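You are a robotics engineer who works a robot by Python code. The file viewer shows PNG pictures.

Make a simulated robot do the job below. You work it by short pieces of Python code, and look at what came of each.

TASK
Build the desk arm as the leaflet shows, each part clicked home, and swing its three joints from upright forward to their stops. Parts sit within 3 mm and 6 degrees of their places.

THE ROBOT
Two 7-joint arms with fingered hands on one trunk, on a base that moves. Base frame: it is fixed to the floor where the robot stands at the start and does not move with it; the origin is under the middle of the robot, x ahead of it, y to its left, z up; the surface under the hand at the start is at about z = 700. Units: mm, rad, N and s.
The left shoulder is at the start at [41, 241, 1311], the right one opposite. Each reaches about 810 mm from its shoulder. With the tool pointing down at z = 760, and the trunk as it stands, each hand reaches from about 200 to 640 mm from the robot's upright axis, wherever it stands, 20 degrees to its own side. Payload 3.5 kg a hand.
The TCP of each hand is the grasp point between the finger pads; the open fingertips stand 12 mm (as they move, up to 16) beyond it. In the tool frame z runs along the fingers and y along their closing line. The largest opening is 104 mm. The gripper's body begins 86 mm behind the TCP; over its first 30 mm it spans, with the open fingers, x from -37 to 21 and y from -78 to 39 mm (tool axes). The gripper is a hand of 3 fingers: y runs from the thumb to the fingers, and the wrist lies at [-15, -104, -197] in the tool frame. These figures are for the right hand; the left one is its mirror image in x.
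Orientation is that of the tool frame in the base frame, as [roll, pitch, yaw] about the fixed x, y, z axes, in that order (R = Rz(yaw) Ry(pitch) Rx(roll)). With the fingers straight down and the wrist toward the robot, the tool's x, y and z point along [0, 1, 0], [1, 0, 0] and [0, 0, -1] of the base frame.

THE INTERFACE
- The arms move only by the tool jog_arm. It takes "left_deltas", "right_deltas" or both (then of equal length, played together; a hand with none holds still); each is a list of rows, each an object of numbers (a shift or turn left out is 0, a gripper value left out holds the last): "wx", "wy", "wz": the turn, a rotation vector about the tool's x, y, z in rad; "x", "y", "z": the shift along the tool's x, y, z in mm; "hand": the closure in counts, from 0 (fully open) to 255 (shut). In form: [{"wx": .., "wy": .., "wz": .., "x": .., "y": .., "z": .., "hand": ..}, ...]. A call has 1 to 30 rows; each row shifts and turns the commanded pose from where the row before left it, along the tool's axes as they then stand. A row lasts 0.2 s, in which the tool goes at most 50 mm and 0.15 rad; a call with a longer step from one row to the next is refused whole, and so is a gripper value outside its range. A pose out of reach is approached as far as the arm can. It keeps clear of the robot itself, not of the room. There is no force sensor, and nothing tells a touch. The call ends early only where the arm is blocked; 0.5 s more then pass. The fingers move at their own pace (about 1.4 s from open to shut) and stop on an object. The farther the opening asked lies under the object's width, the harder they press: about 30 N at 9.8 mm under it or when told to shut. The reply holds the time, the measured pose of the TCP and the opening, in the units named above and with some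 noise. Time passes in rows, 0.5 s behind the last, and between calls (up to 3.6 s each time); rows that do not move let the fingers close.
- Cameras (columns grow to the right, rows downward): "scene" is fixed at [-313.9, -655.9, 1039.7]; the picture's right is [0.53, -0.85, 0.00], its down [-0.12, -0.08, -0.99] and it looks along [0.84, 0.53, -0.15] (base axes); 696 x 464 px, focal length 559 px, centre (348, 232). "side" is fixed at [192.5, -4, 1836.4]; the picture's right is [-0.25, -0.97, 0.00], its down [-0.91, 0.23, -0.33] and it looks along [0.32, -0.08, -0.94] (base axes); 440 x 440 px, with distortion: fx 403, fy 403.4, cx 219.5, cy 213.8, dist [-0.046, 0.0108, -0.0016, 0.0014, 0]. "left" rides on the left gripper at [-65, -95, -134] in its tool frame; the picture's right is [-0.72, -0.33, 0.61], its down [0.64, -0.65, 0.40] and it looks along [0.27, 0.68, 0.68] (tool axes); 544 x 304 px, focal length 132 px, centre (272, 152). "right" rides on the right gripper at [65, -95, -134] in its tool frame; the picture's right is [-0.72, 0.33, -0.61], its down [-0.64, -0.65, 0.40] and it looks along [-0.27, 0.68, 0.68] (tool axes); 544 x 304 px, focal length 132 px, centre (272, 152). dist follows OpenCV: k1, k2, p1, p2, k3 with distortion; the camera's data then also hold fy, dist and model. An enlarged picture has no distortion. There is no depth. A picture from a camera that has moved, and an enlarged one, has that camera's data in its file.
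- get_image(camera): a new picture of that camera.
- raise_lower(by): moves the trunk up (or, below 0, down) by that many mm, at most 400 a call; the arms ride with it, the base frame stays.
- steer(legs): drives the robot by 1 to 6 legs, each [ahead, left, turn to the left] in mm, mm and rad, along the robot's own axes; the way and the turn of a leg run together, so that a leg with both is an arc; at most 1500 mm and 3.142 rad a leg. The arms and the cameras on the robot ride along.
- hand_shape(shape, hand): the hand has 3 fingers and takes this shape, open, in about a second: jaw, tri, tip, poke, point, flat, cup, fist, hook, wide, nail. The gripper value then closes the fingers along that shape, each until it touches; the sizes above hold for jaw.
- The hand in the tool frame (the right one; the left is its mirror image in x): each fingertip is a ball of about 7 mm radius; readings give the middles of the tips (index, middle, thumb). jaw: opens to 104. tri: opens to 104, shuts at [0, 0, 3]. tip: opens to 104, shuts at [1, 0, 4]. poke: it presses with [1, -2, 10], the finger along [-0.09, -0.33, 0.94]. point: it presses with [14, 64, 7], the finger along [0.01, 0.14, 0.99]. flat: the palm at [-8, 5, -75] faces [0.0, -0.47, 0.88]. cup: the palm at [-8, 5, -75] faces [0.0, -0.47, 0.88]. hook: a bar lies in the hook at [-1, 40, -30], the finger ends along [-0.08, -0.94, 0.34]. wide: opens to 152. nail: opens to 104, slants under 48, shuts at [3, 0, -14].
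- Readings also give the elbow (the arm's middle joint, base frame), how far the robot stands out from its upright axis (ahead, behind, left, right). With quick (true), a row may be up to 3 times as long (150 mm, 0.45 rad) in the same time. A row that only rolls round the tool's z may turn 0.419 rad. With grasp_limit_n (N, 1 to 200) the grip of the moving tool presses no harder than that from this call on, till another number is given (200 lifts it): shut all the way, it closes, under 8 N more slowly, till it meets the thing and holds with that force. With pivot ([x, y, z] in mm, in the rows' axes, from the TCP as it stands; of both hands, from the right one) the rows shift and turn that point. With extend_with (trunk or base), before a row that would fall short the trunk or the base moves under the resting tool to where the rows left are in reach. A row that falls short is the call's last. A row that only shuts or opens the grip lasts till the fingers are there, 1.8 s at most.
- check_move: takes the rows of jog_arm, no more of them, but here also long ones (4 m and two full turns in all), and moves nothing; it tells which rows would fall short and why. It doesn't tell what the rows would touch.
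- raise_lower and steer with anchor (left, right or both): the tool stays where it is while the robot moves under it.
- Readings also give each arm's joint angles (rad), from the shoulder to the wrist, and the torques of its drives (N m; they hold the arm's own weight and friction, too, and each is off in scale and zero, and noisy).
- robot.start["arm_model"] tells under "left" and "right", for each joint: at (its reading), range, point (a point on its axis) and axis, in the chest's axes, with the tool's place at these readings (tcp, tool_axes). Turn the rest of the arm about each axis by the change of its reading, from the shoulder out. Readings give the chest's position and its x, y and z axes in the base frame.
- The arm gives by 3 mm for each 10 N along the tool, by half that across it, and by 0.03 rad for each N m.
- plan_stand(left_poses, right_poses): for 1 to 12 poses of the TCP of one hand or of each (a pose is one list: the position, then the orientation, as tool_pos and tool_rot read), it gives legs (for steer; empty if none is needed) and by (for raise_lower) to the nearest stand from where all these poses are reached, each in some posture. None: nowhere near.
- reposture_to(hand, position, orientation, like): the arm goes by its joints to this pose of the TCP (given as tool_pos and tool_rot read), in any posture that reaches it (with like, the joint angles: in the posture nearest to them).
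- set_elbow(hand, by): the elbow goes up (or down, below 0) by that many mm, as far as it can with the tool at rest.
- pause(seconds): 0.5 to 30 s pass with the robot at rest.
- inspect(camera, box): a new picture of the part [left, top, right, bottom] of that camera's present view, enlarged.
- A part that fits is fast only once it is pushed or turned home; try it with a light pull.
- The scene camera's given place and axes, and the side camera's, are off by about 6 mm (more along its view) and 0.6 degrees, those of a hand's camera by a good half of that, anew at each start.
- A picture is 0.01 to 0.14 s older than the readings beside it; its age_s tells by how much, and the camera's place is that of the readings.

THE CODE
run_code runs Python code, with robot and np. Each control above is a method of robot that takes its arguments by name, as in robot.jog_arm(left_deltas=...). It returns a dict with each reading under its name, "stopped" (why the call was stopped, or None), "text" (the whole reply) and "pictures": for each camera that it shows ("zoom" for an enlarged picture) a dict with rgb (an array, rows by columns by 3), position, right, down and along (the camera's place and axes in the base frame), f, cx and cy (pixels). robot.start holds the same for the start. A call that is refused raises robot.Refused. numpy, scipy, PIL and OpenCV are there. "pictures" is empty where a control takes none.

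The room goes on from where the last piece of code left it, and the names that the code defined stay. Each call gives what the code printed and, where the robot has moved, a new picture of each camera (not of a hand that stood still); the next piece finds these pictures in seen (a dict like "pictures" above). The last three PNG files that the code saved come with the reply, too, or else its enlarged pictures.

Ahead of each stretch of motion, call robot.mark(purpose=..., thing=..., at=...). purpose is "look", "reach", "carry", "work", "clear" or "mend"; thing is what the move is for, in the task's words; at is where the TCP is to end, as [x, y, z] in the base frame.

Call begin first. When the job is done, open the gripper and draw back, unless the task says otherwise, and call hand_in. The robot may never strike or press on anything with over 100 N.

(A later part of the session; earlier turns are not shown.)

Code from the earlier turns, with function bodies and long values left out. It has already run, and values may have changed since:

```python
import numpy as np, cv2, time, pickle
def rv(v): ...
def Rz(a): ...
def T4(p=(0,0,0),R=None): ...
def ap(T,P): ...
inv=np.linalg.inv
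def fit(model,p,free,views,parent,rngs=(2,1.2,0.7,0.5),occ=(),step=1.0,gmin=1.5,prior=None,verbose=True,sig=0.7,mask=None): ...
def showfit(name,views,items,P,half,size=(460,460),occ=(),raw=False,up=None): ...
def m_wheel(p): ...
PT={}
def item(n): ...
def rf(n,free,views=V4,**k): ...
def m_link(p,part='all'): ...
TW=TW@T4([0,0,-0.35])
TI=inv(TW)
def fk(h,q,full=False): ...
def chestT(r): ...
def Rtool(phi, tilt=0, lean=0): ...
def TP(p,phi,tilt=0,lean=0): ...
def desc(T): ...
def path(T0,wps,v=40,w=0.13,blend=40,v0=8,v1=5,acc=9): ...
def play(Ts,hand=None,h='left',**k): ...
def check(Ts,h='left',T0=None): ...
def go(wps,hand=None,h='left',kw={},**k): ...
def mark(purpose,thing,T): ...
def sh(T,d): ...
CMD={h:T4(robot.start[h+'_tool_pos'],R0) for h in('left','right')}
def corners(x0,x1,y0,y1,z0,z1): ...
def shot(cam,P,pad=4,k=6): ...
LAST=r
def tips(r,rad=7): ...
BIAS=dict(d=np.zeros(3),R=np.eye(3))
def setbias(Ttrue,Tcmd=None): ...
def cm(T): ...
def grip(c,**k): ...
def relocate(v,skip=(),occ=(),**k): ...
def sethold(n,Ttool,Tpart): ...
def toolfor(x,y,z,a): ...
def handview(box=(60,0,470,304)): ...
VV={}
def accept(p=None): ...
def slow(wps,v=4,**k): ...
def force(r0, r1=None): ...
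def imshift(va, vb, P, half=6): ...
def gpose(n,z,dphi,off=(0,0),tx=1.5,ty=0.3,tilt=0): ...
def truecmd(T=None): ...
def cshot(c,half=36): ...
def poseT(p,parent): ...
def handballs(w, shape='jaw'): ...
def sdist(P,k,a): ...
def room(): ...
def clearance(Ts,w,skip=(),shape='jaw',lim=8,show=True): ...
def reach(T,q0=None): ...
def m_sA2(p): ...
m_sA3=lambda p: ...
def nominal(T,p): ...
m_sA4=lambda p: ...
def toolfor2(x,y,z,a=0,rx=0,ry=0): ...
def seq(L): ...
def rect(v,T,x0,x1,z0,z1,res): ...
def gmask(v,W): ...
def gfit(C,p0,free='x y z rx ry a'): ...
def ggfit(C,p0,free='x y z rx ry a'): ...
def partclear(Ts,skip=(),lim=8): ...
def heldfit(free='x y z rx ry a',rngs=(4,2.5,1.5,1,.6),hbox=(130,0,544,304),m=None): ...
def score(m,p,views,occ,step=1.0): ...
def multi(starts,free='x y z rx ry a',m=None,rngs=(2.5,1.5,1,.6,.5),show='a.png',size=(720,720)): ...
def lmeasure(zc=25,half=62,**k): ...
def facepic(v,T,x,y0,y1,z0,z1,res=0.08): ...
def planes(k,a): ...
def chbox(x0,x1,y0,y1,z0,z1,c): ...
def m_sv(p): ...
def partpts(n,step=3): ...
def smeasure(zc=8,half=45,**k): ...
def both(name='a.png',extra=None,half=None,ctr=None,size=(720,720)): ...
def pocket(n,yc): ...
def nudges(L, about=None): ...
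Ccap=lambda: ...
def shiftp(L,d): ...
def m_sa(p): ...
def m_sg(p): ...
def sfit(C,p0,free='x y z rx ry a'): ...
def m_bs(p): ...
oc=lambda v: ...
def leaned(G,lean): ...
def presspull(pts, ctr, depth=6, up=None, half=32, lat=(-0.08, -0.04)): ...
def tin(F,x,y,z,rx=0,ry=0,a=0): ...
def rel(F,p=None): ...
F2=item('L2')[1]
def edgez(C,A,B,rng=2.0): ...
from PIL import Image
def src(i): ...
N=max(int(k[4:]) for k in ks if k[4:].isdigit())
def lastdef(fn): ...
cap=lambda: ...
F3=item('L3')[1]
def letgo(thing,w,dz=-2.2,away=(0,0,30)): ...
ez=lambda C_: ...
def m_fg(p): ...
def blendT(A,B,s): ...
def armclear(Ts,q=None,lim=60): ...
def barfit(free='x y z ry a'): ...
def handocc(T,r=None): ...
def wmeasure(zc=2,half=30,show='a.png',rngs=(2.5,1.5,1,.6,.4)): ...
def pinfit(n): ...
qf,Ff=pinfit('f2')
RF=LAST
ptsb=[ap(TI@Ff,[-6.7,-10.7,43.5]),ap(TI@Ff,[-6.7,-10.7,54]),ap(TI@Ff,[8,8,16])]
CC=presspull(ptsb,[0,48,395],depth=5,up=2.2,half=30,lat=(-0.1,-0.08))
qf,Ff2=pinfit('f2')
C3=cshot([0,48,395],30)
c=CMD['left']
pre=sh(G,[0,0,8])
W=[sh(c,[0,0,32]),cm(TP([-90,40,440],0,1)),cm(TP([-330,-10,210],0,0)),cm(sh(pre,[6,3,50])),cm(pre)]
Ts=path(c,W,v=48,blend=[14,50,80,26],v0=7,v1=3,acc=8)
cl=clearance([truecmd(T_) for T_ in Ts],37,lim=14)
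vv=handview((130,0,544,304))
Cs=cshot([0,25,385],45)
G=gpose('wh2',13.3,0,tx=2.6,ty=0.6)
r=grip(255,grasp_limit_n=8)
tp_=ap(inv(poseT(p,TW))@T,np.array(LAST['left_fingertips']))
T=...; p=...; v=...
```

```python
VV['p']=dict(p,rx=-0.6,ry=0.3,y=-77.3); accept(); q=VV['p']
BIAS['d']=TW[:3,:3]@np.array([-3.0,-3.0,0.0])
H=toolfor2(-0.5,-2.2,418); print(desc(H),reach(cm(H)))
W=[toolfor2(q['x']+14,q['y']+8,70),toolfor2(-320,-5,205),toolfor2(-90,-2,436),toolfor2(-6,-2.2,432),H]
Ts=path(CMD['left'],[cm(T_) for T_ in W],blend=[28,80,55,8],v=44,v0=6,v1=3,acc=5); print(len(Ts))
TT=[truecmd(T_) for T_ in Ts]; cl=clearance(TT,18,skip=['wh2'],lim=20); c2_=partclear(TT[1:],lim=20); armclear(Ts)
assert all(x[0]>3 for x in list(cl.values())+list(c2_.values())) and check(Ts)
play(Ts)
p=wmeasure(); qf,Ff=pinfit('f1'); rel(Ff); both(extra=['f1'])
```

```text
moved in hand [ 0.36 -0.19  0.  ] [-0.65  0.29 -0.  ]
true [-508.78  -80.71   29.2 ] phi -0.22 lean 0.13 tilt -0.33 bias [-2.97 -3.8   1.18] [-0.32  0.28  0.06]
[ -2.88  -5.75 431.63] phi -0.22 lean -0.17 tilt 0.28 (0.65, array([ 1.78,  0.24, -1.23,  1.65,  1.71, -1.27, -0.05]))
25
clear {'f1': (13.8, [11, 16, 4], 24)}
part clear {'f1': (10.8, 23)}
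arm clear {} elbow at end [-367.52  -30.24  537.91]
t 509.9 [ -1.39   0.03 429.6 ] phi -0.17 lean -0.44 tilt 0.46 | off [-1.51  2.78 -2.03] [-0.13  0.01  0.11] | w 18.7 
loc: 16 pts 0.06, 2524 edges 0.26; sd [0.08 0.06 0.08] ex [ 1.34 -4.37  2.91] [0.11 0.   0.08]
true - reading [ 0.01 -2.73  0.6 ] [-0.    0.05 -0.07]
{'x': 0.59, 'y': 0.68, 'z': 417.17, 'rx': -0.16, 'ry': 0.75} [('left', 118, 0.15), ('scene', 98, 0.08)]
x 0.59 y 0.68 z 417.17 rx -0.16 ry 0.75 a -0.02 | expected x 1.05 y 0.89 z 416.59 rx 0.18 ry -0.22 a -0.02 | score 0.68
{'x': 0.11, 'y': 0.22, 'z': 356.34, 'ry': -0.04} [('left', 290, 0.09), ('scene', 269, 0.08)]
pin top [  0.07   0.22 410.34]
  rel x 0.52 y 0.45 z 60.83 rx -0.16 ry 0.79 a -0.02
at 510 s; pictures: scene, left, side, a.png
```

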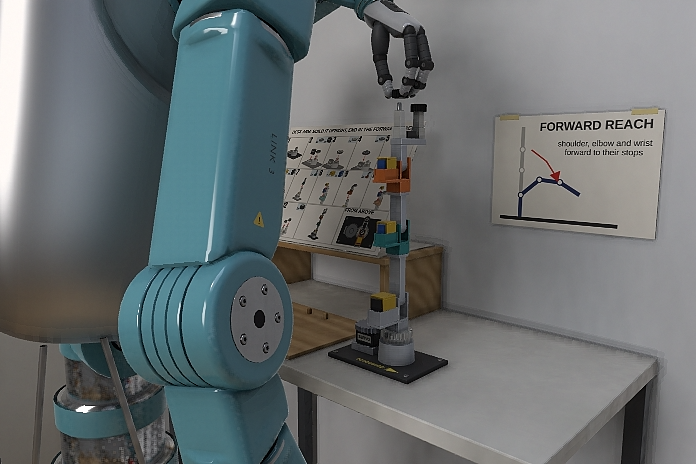

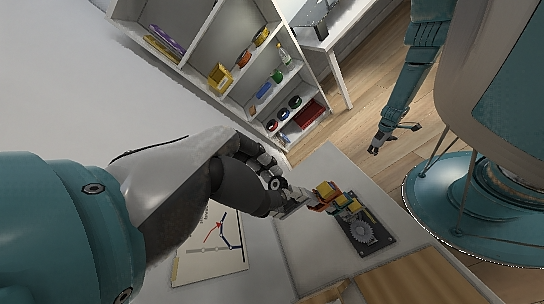

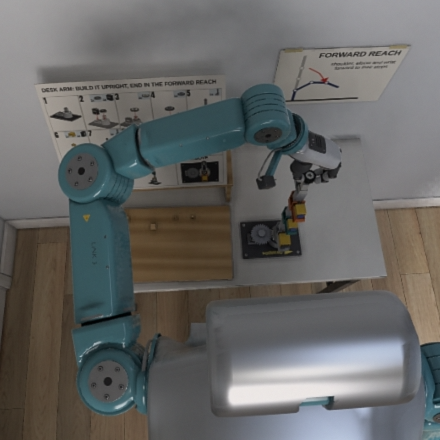

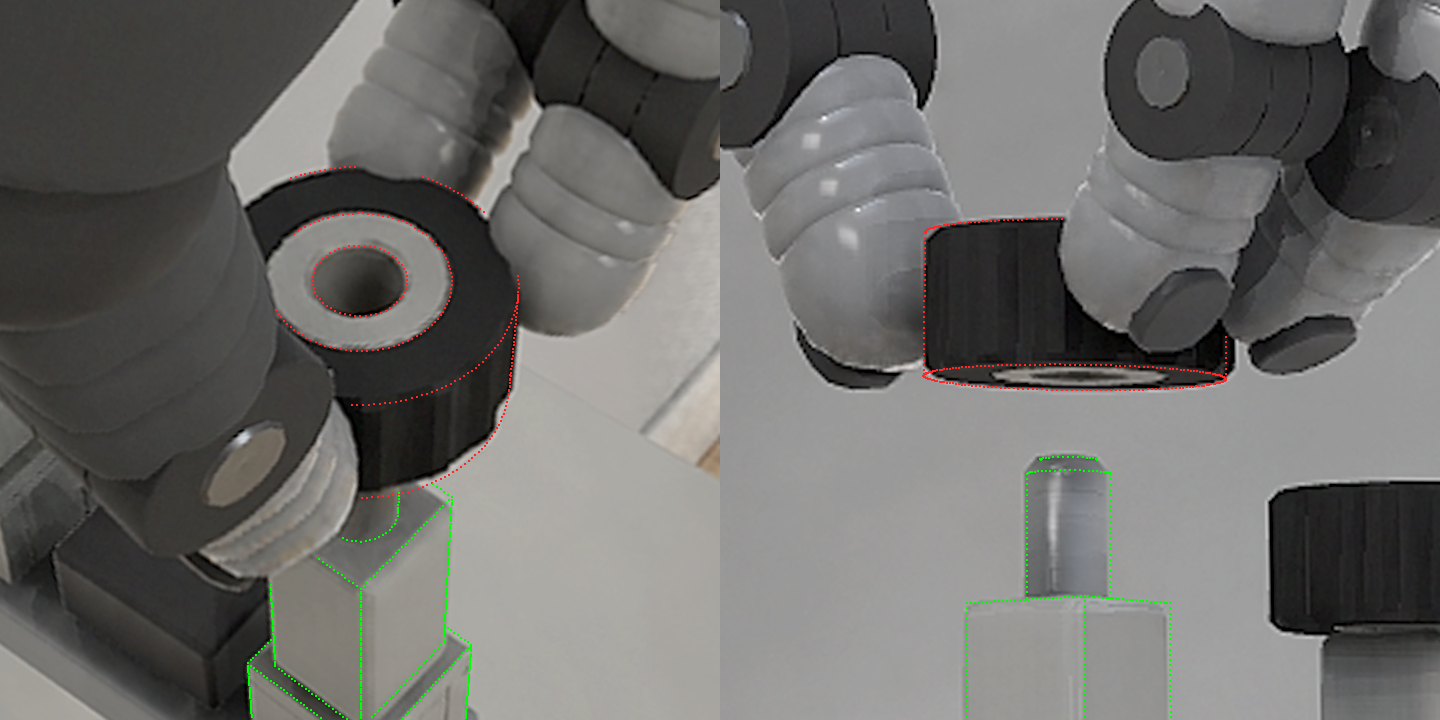

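```python
accept(); RF=LAST
slow([tin(Ff,-0.4,-0.2,55.8)],v=3); p=wmeasure(show=None); q=rel(Ff)
if np.hypot(q['x']+0.3,q['y'])<1.2 and max(abs(q['rx']),abs(q['ry']))<3:
    accept(); slow([tin(Ff,-0.2,0,54.3),tin(Ff,-0.3,0,50.5)],v=2,blend=0.7); print('F',force(RF)); p=wmeasure(show=None); q=rel(Ff)
    if q['z']<52:
        accept(); RF=LAST; mark('work','wheel',tin(Ff,0,0,42))
        slow([tin(Ff,-0.4,-0.1,41.9)],v=3); print('F',force(RF)); p=wmeasure(); q=rel(Ff)
both(extra=['f1'])
```

```text
moved in hand [-0.46 -0.21  0.58] [-0.34  0.97 -0.  ]
true [ -1.38  -2.7  430.2 ] phi -0.24 lean -0.38 tilt 0.46 bias [-1.51  0.05 -1.43] [-0.14  0.07  0.04]
t 510.6 [ -2.88  -1.78 424.3 ] phi -0.35 lean -1.18 tilt 0.52 | off [-1.91  1.66 -2.26] [-0.24  0.06 -0.09] | w 18.7 
loc: 15 pts 0.06, 2522 edges 0.28; sd [0.08 0.06 0.09] ex [ 2.4  -4.7   2.83] [-0.04  0.02  0.1 ]
true - reading [-0.71 -1.84  1.65] [-0.07  0.08  0.11]
{'x': -1.38, 'y': -0.19, 'z': 412.86, 'rx': -0.04, 'ry': -0.12} [('left', 115, 0.15), ('scene', 100, 0.08)]
x -1.38 y -0.19 z 412.86 rx -0.04 ry -0.12 a -0.02 | expected x -1.46 y -0.24 z 412.95 rx -0.17 ry 0.03 a -0.02 | score 0.68
  rel x -1.45 y -0.42 z 56.51 rx -0.04 ry -0.08 a -0.02
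at 511 s; pictures: scene, left, side, a.png
```

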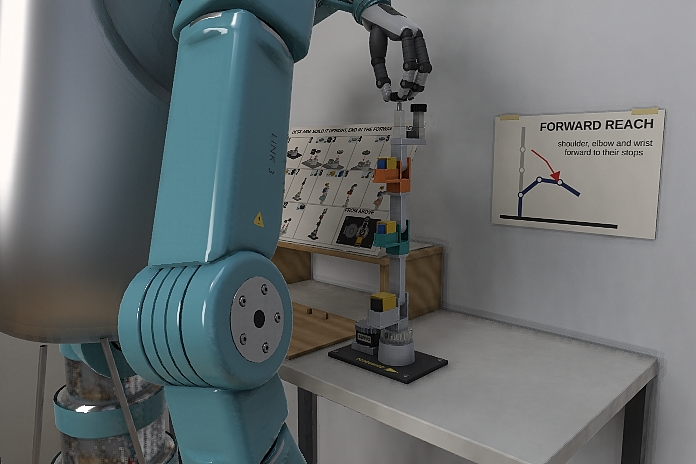

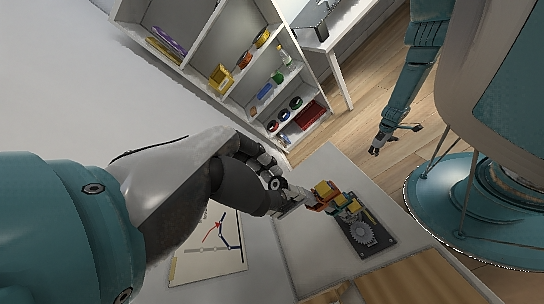

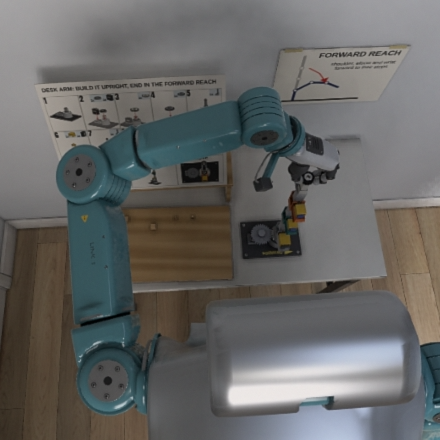

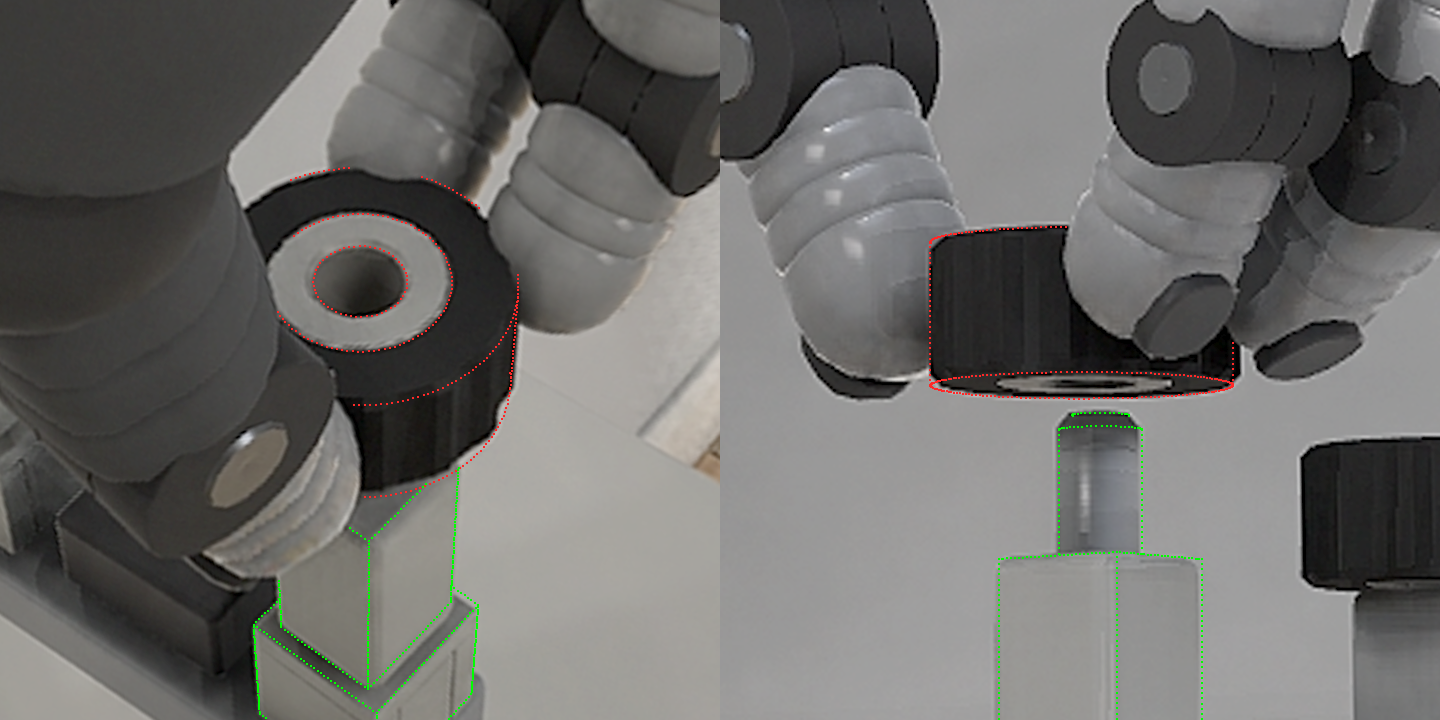

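```python
accept(); RF=LAST
slow([tin(Ff,-0.1,0,55.0),tin(Ff,-0.2,0,51)],v=2,blend=0.7); print('F',force(RF)); p=wmeasure(show=None); q=rel(Ff)
if q['z']<52.5:
    accept(); RF=LAST; mark('work','wheel',tin(Ff,0,0,42))
    slow([tin(Ff,-0.4,-0.1,41.9)],v=3); print('F',force(RF)); p=wmeasure(); q=rel(Ff)
both(extra=['f1'])
```

```text
moved in hand [ 0.08  0.05 -0.09] [ 0.13 -0.15 -0.  ]
true [ -3.59  -3.61 425.95] phi -0.24 lean -1.10 tilt 0.45 bias [-2.62 -0.17 -0.61] [-0.31  0.14  0.02]
t 511.8 [ -1.09  -3.17 417.9 ] phi -0.35 lean -1.12 tilt 0.52 | off [-1.39 -0.13 -3.15] [-0.28  0.03 -0.11] | w 18.8 
F [-0.62 -0.15  0.36]
loc: 15 pts 0.10, 2484 edges 0.27; sd [0.08 0.06 0.09] ex [-0.09 -4.63  4.03] [-0.05 -0.07  0.02]
true - reading [-1.03 -0.27  1.97] [-0.08  0.01  0.07]
{'x': 0.08, 'y': 0.07, 'z': 406.72, 'rx': 0.13, 'ry': 0.06} [('left', 117, 0.13), ('scene', 93, 0.09)]
x 0.08 y 0.07 z 406.72 rx 0.13 ry 0.06 a -0.05 | expected x 0.10 y -0.02 z 406.78 rx -0.06 ry -0.13 a -0.05 | score 0.67
  rel x 0.01 y -0.16 z 50.37 rx 0.13 ry 0.10 a -0.05
moved in hand [-0.02  0.09 -0.06] [ 0.19  0.19 -0.  ]
true [ -2.12  -3.44 419.87] phi -0.27 lean -1.11 tilt 0.43 bias [-2.42 -0.41 -1.18] [-0.37  0.04 -0.04]
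t 512.9 [ -2.71  -2.15 411.5 ] phi -0.35 lean -1.18 tilt 0.57 | off [-2.58  0.8  -1.08] [-0.1   0.08 -0.17] | w 18.8 
F [ 0.73 -0.27 -1.59]
loc: 14 pts 0.08, 2525 edges 0.27; sd [0.08 0.06 0.09] ex [ 1.26 -3.97  3.29] [ 0.04  0.06 -0.01]
true - reading [-0.33 -1.31  1.36] [-0.07  0.04  0.1 ]
{'x': -0.88, 'y': 0.06, 'z': 399.91, 'rx': 0.51, 'ry': 0.34} [('left', 114, 0.16), ('scene', 94, 0.11)]
x -0.88 y 0.06 z 399.91 rx 0.51 ry 0.34 a -0.03 | expected x -0.83 y 0.06 z 399.70 rx 0.20 ry 0.04 a -0.03 | score 0.65
  rel x -0.96 y -0.17 z 43.57 rx 0.51 ry 0.38 a -0.03
at 513 s; pictures: scene, left, side, a.png
```

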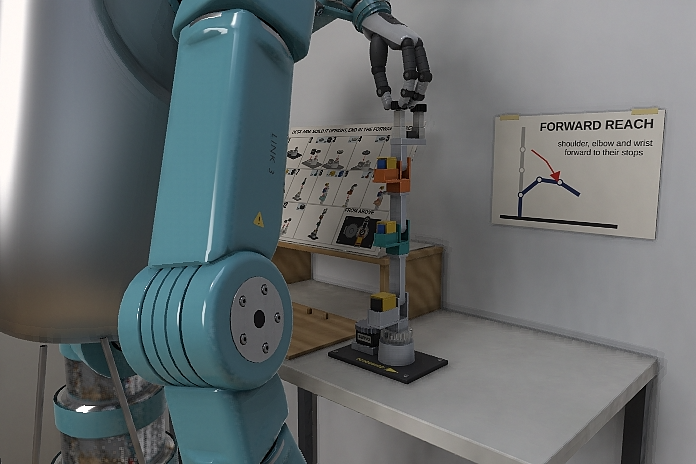

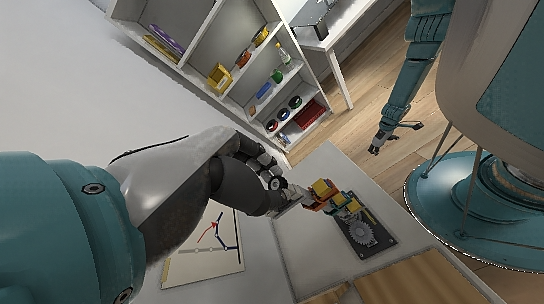

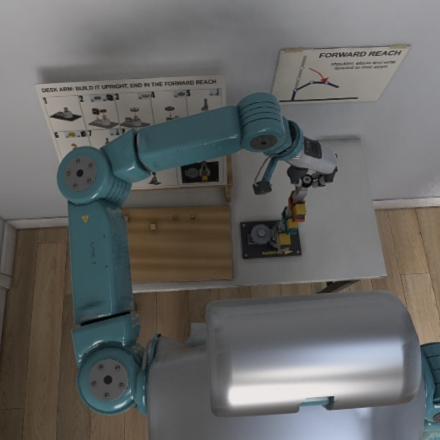

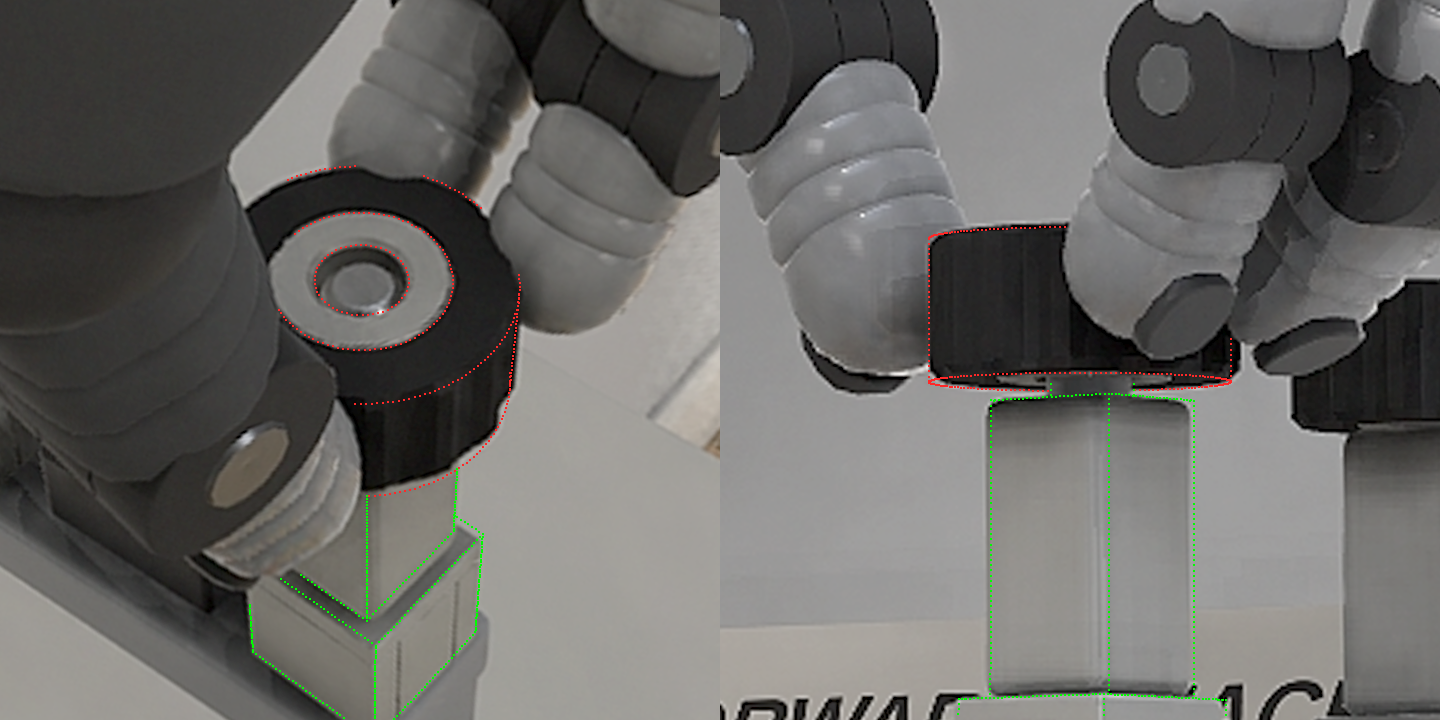

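```python
ptsb=[ap(TI@Ff,[-6.7,-10.7,43.5]),ap(TI@Ff,[-6.7,-10.7,54]),ap(TI@Ff,[-8,-8,16])]
CC=presspull(ptsb,[0,0,395],depth=5.8,up=2.0,half=30,lat=(-0.07,-0.08)); print(force(RF))
p=wmeasure(show=None); qf,Ff2=pinfit('f1'); q=rel(Ff2); showfit('a.png',list(CC),[],ap(TW,[0,0,400]),20,(500,560))
```

```text
t 513.5 [ -0.68  -3.19 410.  ] phi -0.24 lean -1.35 tilt 0.57 | off [-0.15  0.22  3.22] [-0.1  -0.09 -0.05] | w 19.9 
  press F [-1.19 -1.53 -5.7 ] [(array([-0.57, -1.19]), 0.9), (array([-0.29, -1.4 ]), 0.99), (array([0.01, 0.01]), 0.94)]
t 514.3 [ -1.73  -2.48 410.9 ] phi -0.23 lean -1.07 tilt 0.34 | off [-1.61  0.48 -3.68] [-0.33  0.19 -0.05] | w 20.1 
  pull F [-0.06  0.21  5.11] [(array([0.27, 0.02]), 0.92), (array([0.26, 0.07]), 0.98), (array([0.05, 0.03]), 0.98)]
[ 0.67 -0.06  3.52]
loc: 14 pts 0.12, 2505 edges 0.27; sd [0.08 0.06 0.1 ] ex [ 1.74 -4.99  4.75] [ 0.06 -0.05 -0.  ]
true - reading [-1.01 -0.72  0.81] [0.06 0.1  0.  ]
{'x': -0.67, 'y': 0.09, 'z': 398.72, 'rx': 0.7, 'ry': 0.7} [('left', 102, 0.15), ('scene', 76, 0.13)]
x -0.67 y 0.09 z 398.72 rx 0.70 ry 0.70 a -0.01 | expected x -0.57 y 0.31 z 398.55 rx 0.11 ry 0.20 a -0.01 | score 0.62
{'x': -0.13, 'y': 0.09, 'z': 356.3, 'ry': -0.46} [('left', 189, 0.13), ('scene', 304, 0.06)]
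pin top [ -0.56   0.09 410.3 ]
  rel x -0.20 y -0.00 z 42.42 rx 0.70 ry 1.15 a -0.01
at 514 s; pictures: scene, side, a.png
```

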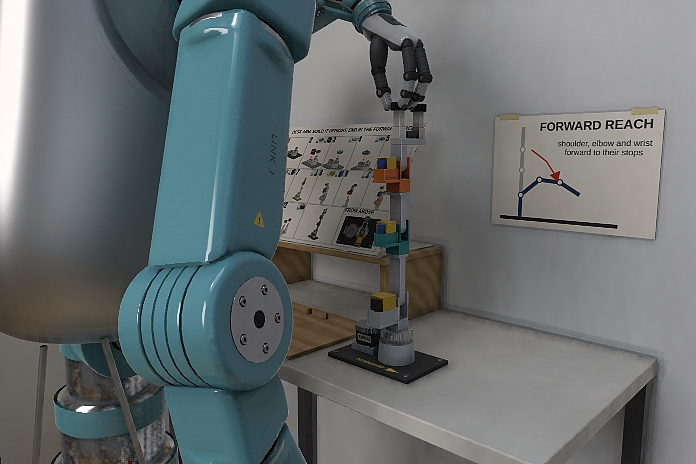

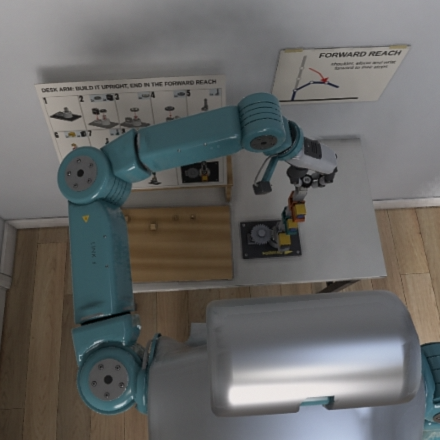

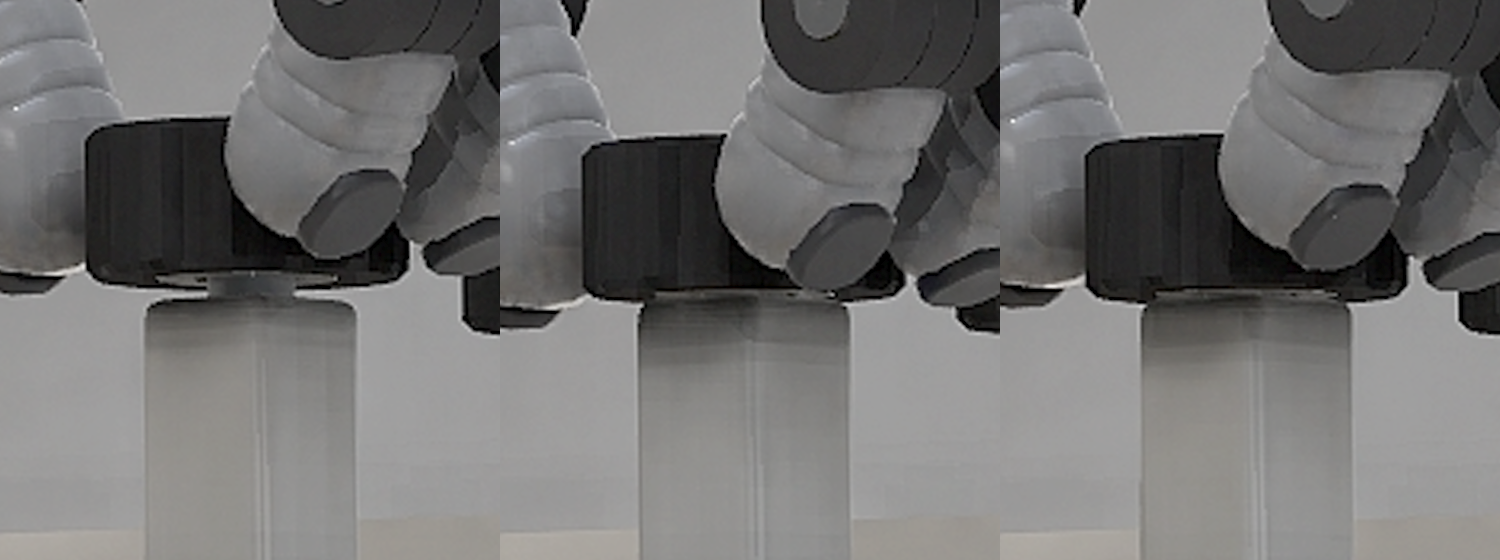

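```python
PT['wh2'][1].update(x=0.1,y=0.15,z=398.6,a=0,rx=0,ry=0,placed=True)
letgo('wheel',38,dz=-2.2,away=(0,0,25)); C3=cshot([0,0,395],30); print([imshift(CC[1],C3,ap(TW,q_),4) for q_ in ptsb])
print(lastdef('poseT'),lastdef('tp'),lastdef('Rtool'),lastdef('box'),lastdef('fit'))
Ca=shot('scene',corners(-20,20,-55,20,70,345),1)
showfit('a.png',[Ca],[item('L1'),item('L2'),item('L3')],ap(TW,[0,-10,110]),38,(520,640))
showfit('b.png',[Ca],[item('L1'),item('L2'),item('L3')],ap(TW,[0,-10,222]),38,(520,640))
showfit('c.png',[Ca],[item('L1'),item('L2'),item('L3')],ap(TW,[0,-10,320]),38,(520,640))
Image.fromarray(np.hstack([np.array(Image.open(f).convert('RGB')) for f in('a.png','b.png','c.png')])).save('a.png')
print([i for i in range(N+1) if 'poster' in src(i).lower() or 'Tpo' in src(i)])
```

```text
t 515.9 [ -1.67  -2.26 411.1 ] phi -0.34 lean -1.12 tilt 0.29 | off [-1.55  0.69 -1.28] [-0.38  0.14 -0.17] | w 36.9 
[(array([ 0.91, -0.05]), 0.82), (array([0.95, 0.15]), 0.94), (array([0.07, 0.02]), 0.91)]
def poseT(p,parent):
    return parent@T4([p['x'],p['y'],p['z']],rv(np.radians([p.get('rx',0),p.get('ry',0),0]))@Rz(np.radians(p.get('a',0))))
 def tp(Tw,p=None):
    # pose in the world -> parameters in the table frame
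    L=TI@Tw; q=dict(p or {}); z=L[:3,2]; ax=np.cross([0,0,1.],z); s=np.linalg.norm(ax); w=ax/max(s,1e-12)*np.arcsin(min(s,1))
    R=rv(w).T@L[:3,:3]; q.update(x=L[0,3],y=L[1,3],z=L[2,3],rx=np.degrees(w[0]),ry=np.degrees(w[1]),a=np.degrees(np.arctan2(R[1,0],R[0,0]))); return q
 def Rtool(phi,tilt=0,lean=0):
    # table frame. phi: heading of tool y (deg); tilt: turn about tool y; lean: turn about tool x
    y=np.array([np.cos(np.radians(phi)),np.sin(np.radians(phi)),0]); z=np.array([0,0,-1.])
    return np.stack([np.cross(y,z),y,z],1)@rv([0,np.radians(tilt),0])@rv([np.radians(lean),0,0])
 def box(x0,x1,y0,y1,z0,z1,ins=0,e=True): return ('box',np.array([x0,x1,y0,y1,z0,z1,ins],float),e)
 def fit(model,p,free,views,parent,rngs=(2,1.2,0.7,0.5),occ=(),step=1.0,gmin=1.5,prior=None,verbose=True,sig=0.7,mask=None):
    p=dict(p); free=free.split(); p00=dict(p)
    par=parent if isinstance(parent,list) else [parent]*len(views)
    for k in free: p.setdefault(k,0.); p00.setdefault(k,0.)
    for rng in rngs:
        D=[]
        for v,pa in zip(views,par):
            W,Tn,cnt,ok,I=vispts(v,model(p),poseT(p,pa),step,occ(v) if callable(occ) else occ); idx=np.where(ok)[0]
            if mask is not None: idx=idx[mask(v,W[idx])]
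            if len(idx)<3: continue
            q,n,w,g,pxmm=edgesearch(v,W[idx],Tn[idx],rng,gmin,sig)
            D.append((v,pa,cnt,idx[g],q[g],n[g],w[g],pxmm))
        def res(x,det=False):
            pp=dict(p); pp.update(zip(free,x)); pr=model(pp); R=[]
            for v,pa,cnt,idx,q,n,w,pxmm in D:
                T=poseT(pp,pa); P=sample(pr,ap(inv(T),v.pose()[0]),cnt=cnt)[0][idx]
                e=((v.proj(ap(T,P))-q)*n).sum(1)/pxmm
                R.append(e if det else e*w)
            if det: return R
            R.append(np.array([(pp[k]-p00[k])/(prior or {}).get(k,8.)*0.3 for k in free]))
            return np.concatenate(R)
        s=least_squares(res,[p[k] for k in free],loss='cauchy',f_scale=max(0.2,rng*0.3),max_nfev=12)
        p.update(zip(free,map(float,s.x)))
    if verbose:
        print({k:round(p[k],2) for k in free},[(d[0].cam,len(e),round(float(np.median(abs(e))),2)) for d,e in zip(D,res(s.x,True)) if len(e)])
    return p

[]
at 516 s; pictures: scene, left, side, b.png, c.png, a.png
```

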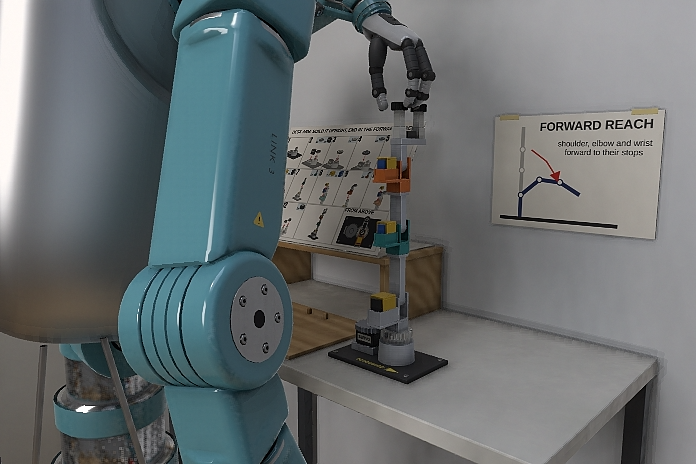

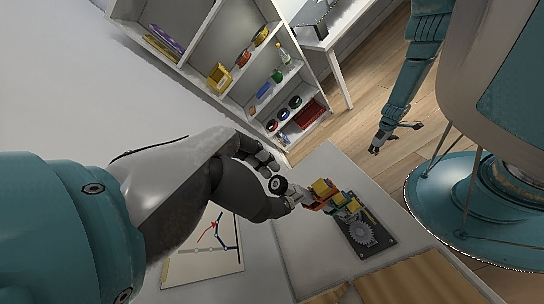

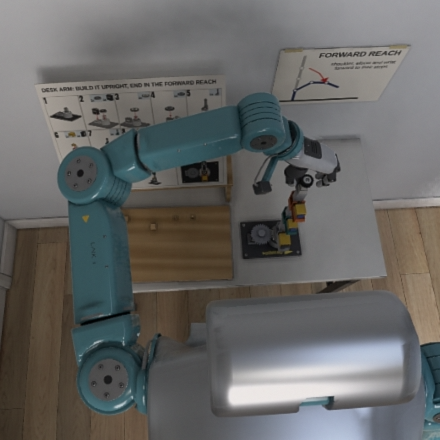

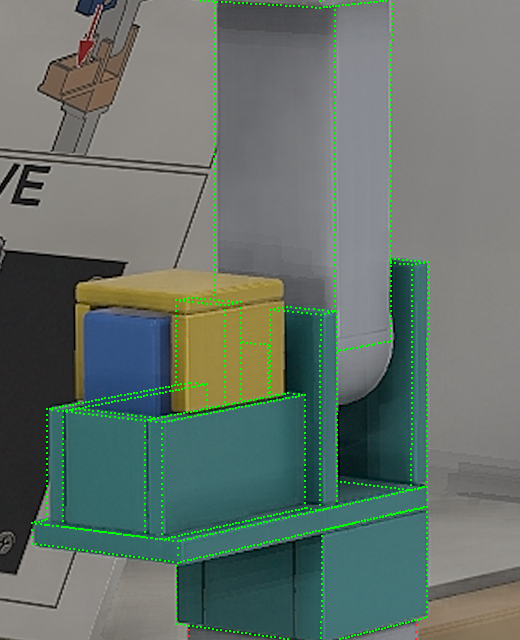

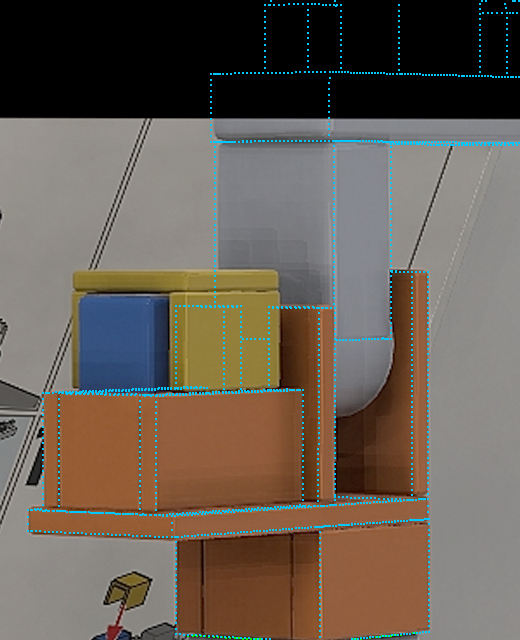

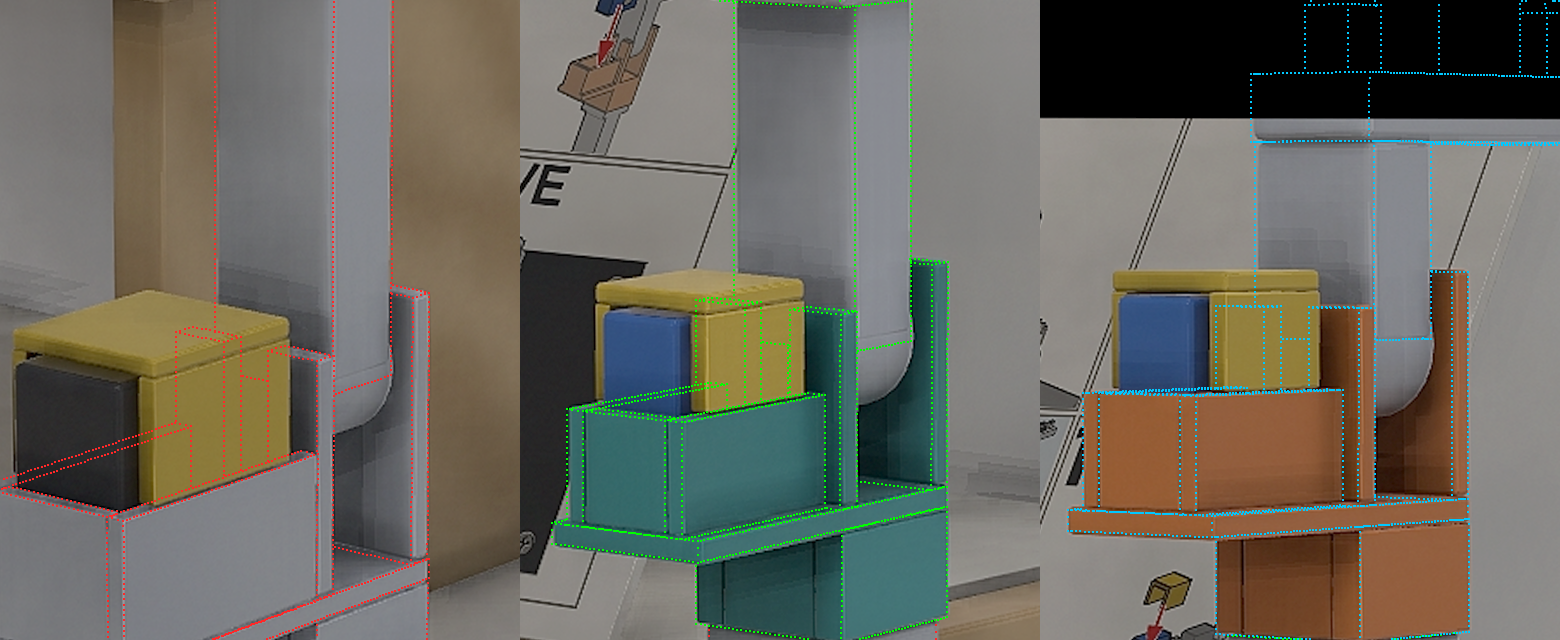

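```python
H1=item('L1')[1]@T4([0,0,50.7]); H2=F2@T4([0,0,43.4]); H3=F3@T4([0,0,43.5])
Ry=lambda d:T4([0,0,0],rv([0,np.radians(d),0]))
def chain(t1,t2,t3,yaw=0):
    A0=TW@T4([0,0,0],Rz(np.radians(yaw)))@TI; A1=A0@H1@Ry(t1)@inv(H1); A2=A1@H2@Ry(t2)@inv(H2); A3=A2@H3@Ry(t3)@inv(H3); return A0,A1,A2,A3
def groups(t1,t2,t3,yaw=0):
    A=chain(t1,t2,t3,yaw); lk=lambda n,s,k:(m_link(PT[n][1],s),A[k]@item(n)[1]); it=lambda n,k:(item(n)[0],A[k]@item(n)[1])
    return dict(L1l=lk('L1','low',0),sB=it('sB',0),cB=it('cB',0),L1u=lk('L1','up',1),L2l=lk('L2','low',1),b2=it('b2',1),c2=it('c2',1),L2u=lk('L2','up',2),L3l=lk('L3','low',2),b1=it('b1',2),c1=it('c1',2),L3u=lk('L3','up',3),f1=it('f1',3),f2=it('f2',3),wh1=it('wh1',3),wh2=it('wh2',3))
def gclear(T,th,w=0,lim=8):
    c,rad=handballs(w); W=ap(T,c); obs=room(); obs.update(groups(*th)); obs['sg']=item('sg'); out={}
    for n,(pr,To) in obs.items():
        d=np.min([sdist(ap(inv(To),W),k,a) for k,a,e in pr],0)-rad; i=d.argmin()
        if d[i]<lim: out[n]=(round(float(d[i]),1),np.round(c[i]).astype(int).tolist())
    return out
FACE={1:F2@T4([-13.3,0,9]),2:F3@T4([-13.3,0,9]),3:F3@T4([-11,4,77.5])}
def pushpose(k,th,lam,phi=0,gap=0,w=0):
    # tool pose whose leading fingertip touches the back face of link k at its push point
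    Fc=chain(*th)[k]@FACE[k]; n=Fc[:3,0]; R=TW[:3,:3]@Rtool(phi,0,-lam); c,rad=handballs(w); m=c[:,2]>-5; c,rad=c[m],rad[m]
    s=c@R.T@n+rad; wt=np.exp((s-s.max())/2.0); lead=(wt[:,None]*c).sum(0)/wt.sum(); o=R@lead; o=o-n*(o@n)+n*s.max()
    return T4(Fc[:3,3]-o-n*gap,R)
Tq,P,X=fk('left',LAST['left_joint angles'],True); print('shoulder',ap(TI@chestT(LAST),P[1]))
for k,th,lams in((1,(0,0,0),(50,)),(1,(50,0,0),(20,35)),(2,(50,0,0),(20,35)),(2,(50,48,0),(10,25,35)),(3,(50,48,0),(25,35)),(3,(50,48,25),(10,20,30))):
    for lam in lams:
        for phi in((0,) if k==1 else(0,30)):
            T_=pushpose(k,th,lam,phi); print(k,th,lam,phi,ap(TI,T_[:3,3]),reach(cm(T_))[0],gclear(T_,th,lim=6))
```

```text
shoulder [-343.26 -329.05  491.69]
1 (0, 0, 0) 50 0 [-30.77  -4.21 181.96] 0.79 {'L1u': (5.6, [-6, 10, 10]), 'L2l': (0.0, [11, 10, 10])}
1 (50, 0, 0) 20 0 [ 40.41  -4.11 174.09] 0.73 {'L1u': (5.7, [11, 10, 10]), 'L2l': (0.0, [11, 10, 10])}
1 (50, 0, 0) 35 0 [ 42.1   -3.56 172.94] 0.78 {'L1u': (4.2, [0, -11, 10]), 'L2l': (-0.0, [11, 10, 10])}
2 (50, 0, 0) 20 0 [115.37  -3.04 236.77] 0.5 {'L2u': (5.1, [11, 10, 10]), 'L3l': (-0.0, [11, 10, 10])}
2 (50, 0, 0) 20 30 [114.52  -1.6  236.97] 0.48 {'L2u': (5.2, [-6, 10, 10]), 'L3l': (0.0, [-6, 10, 10])}
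2 (50, 0, 0) 35 0 [117.12  -2.58 235.66] 0.59 {'L2u': (3.9, [0, -11, 10]), 'L3l': (-0.0, [11, 10, 10])}
2 (50, 0, 0) 35 30 [117.14  -1.12 236.48] 0.55 {'L2u': (3.9, [0, -11, 10]), 'L3l': (-0.0, [-6, 10, 10])}
2 (50, 48, 0) 10 0 [162.4    1.43 196.76] 0.23 {'L2u': (5.2, [0, -11, 10]), 'L3l': (-0.0, [0, -11, 10])}
2 (50, 48, 0) 10 30 [161.27   4.36 196.74] 0.24 {'L2u': (5.3, [0, -11, 10]), 'L3l': (-0.0, [0, -11, 10])}
2 (50, 48, 0) 25 0 [161.23   1.63 198.41] 0.37 {'L2u': (5.2, [0, -11, 10]), 'L3l': (-0.0, [0, -11, 10])}
2 (50, 48, 0) 25 30 [160.42   4.5  198.42] 0.36 {'L2u': (5.2, [0, -11, 10]), 'L3l': (-0.0, [0, -11, 10])}
2 (50, 48, 0) 35 0 [159.65   1.65 199.07] 0.42 {'L2u': (5.2, [0, -11, 10]), 'L3l': (-0.0, [0, -11, 10])}
2 (50, 48, 0) 35 30 [159.04   3.74 199.1 ] 0.41 {'L2u': (5.2, [0, -11, 10]), 'L3l': (-0.0, [0, -11, 10])}
3 (50, 48, 0) 25 0 [228.62   7.42 186.65] 0.07 {'L3u': (-0.0, [0, -11, 10]), 'f1': (5.0, [0, -11, 10])}
3 (50, 48, 0) 25 30 [227.81  10.28 186.66] 0.11 {'L3u': (-0.0, [0, -11, 10]), 'f1': (5.0, [0, -11, 10])}
3 (50, 48, 0) 35 0 [227.04   7.44 187.32] 0.13 {'L3u': (-0.0, [0, -11, 10]), 'f1': (4.5, [0, -11, 10])}
3 (50, 48, 0) 35 30 [226.44   9.53 187.34] 0.17 {'L3u': (-0.0, [0, -11, 10]), 'f1': (4.6, [0, -11, 10])}
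3 (50, 48, 25) 10 0 [233.18   7.61 168.11] -1.25 {'L3u': (-0.0, [0, -11, 10]), 'f1': (4.5, [0, -11, 10])}
3 (50, 48, 25) 10 30 [231.93  11.75 168.13] -0.6 {'L3u': (-0.0, [0, -11, 10]), 'f1': (4.5, [0, -11, 10])}
3 (50, 48, 25) 20 0 [232.12   7.61 168.78] -0.19 {'L3l': (2.9, [0, -18, -19]), 'L3u': (0.0, [0, -11, 10]), 'f1': (4.0, [0, -11, 10])}
3 (50, 48, 25) 20 30 [231.02  11.21 168.89] 0.05 {'L3u': (-0.0, [0, -11, 10]), 'f1': (4.0, [0, -11, 10])}
3 (50, 48, 25) 30 0 [231.46   7.62 168.66] 0.06 {'L3l': (-1.8, [0, -19, -28]), 'L3u': (-0.0, [0, -11, 10]), 'f1': (3.5, [0, -11, 10])}
3 (50, 48, 25) 30 30 [230.38  10.76 168.97] 0.12 {'L3l': (1.6, [0, -19, -28]), 'c1': (5.6, [0, -19, -28]), 'L3u': (-0.0, [0, -11, 10]), 'f1': (3.6, [0, -11, 10])}
at 516 s; pictures: none, as the robot has not moved
```

```python
c=CMD['left']; P0=pushpose(1,(0,0,0),50,0,gap=4); mark('reach','shoulder joint',pushpose(1,(0,0,0),50,0))
BIAS['d']=TW[:3,:3]@np.array([-2.3,-1.5,0])
W=[sh(c,[0,0,30]),cm(TP([-70,-4,432],0,0,-6)),cm(TP([-85,-4,290],0,0,-36)),cm(pushpose(1,(0,0,0),50,0,gap=32)),cm(P0)]
Ts=path(c,W,v=44,blend=[14,40,50,20],v0=7,v1=3,acc=8); print(len(Ts))
cl=clearance([truecmd(T_) for T_ in Ts[:5]],37,lim=14); cl2=clearance([truecmd(T_) for T_ in Ts[5:-4]],37,lim=14); cl3=clearance([truecmd(T_) for T_ in Ts[-4:]],0,lim=14); armclear(Ts)
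assert all(x[0]>2.5 for x in list(cl.values())+list(cl2.values())+list(cl3.values())) and check(Ts)
r=play(Ts,hand={5:255},grasp_limit_n=12); print(r['left_fingertips'])
vv=handview((130,0,544,304)); T=relocate(vv); setbias(T); print(gclear(T,(0,0,0),lim=10))
Ca=shot('scene',corners(-60,40,-55,65,60,420),1)
for n in('wh1','wh2'): q=fit(m_wheel,PT[n][1],'x z',[Ca],TW,occ=[item('f2'),item('f1')]+([item('wh2')] if n=='wh1' else []),rngs=(1.6,.6,.4))
showfit('a.png',[vv,Ca],[item('L2'),(tips(LAST),T)],ap(TW,[-15,0,185]),50,(700,700))
showfit('b.png',[Ca],[item('wh1'),item('wh2')],ap(TW,[0,25,385]),40,(700,700))
```

```text
15
clear {'wh2': (7.4, [11, 26, 4], 0)}
clear {}
clear {'L1': (8.3, [-6, 10, 10], 3), 'L2': (4.0, [11, 10, 10], 3)}
arm clear {} elbow at end [-457.42 -174.79  257.18]
t 519.3 [-33.93  -4.4  179.9 ] phi -0.13 lean -49.82 tilt 0.17 | off [-1.46 -1.55 -2.06] [-0.25  0.22 -0.03] | w 0.0 
[[-5.9, 2.1, 4.0], [12.7, 0.8, 2.7], [1.3, -3.9, 1.7]]
loc: 5 pts 0.68, 1945 edges 0.31; sd [0.1  0.11 0.03] ex [ 1.68 -4.27  2.91] [ 0.06 -0.22  0.18]
true - reading [-2.39 -0.36  0.21] [ 0.08 -0.09  0.21]
true [-36.32  -4.77 180.11] phi -0.01 lean -49.92 tilt 0.28 bias [-3.85 -1.92 -1.84] [-0.17  0.12  0.18]
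{'L1u': (8.5, [-6, 10, 10]), 'L2l': (5.6, [11, 10, 10])}
{'x': 0.02, 'z': 398.62} [('scene', 107, 0.1)]
{'x': 0.51, 'z': 398.63} [('scene', 108, 0.11)]
at 519 s; pictures: scene, left, side, a.png, b.png
```

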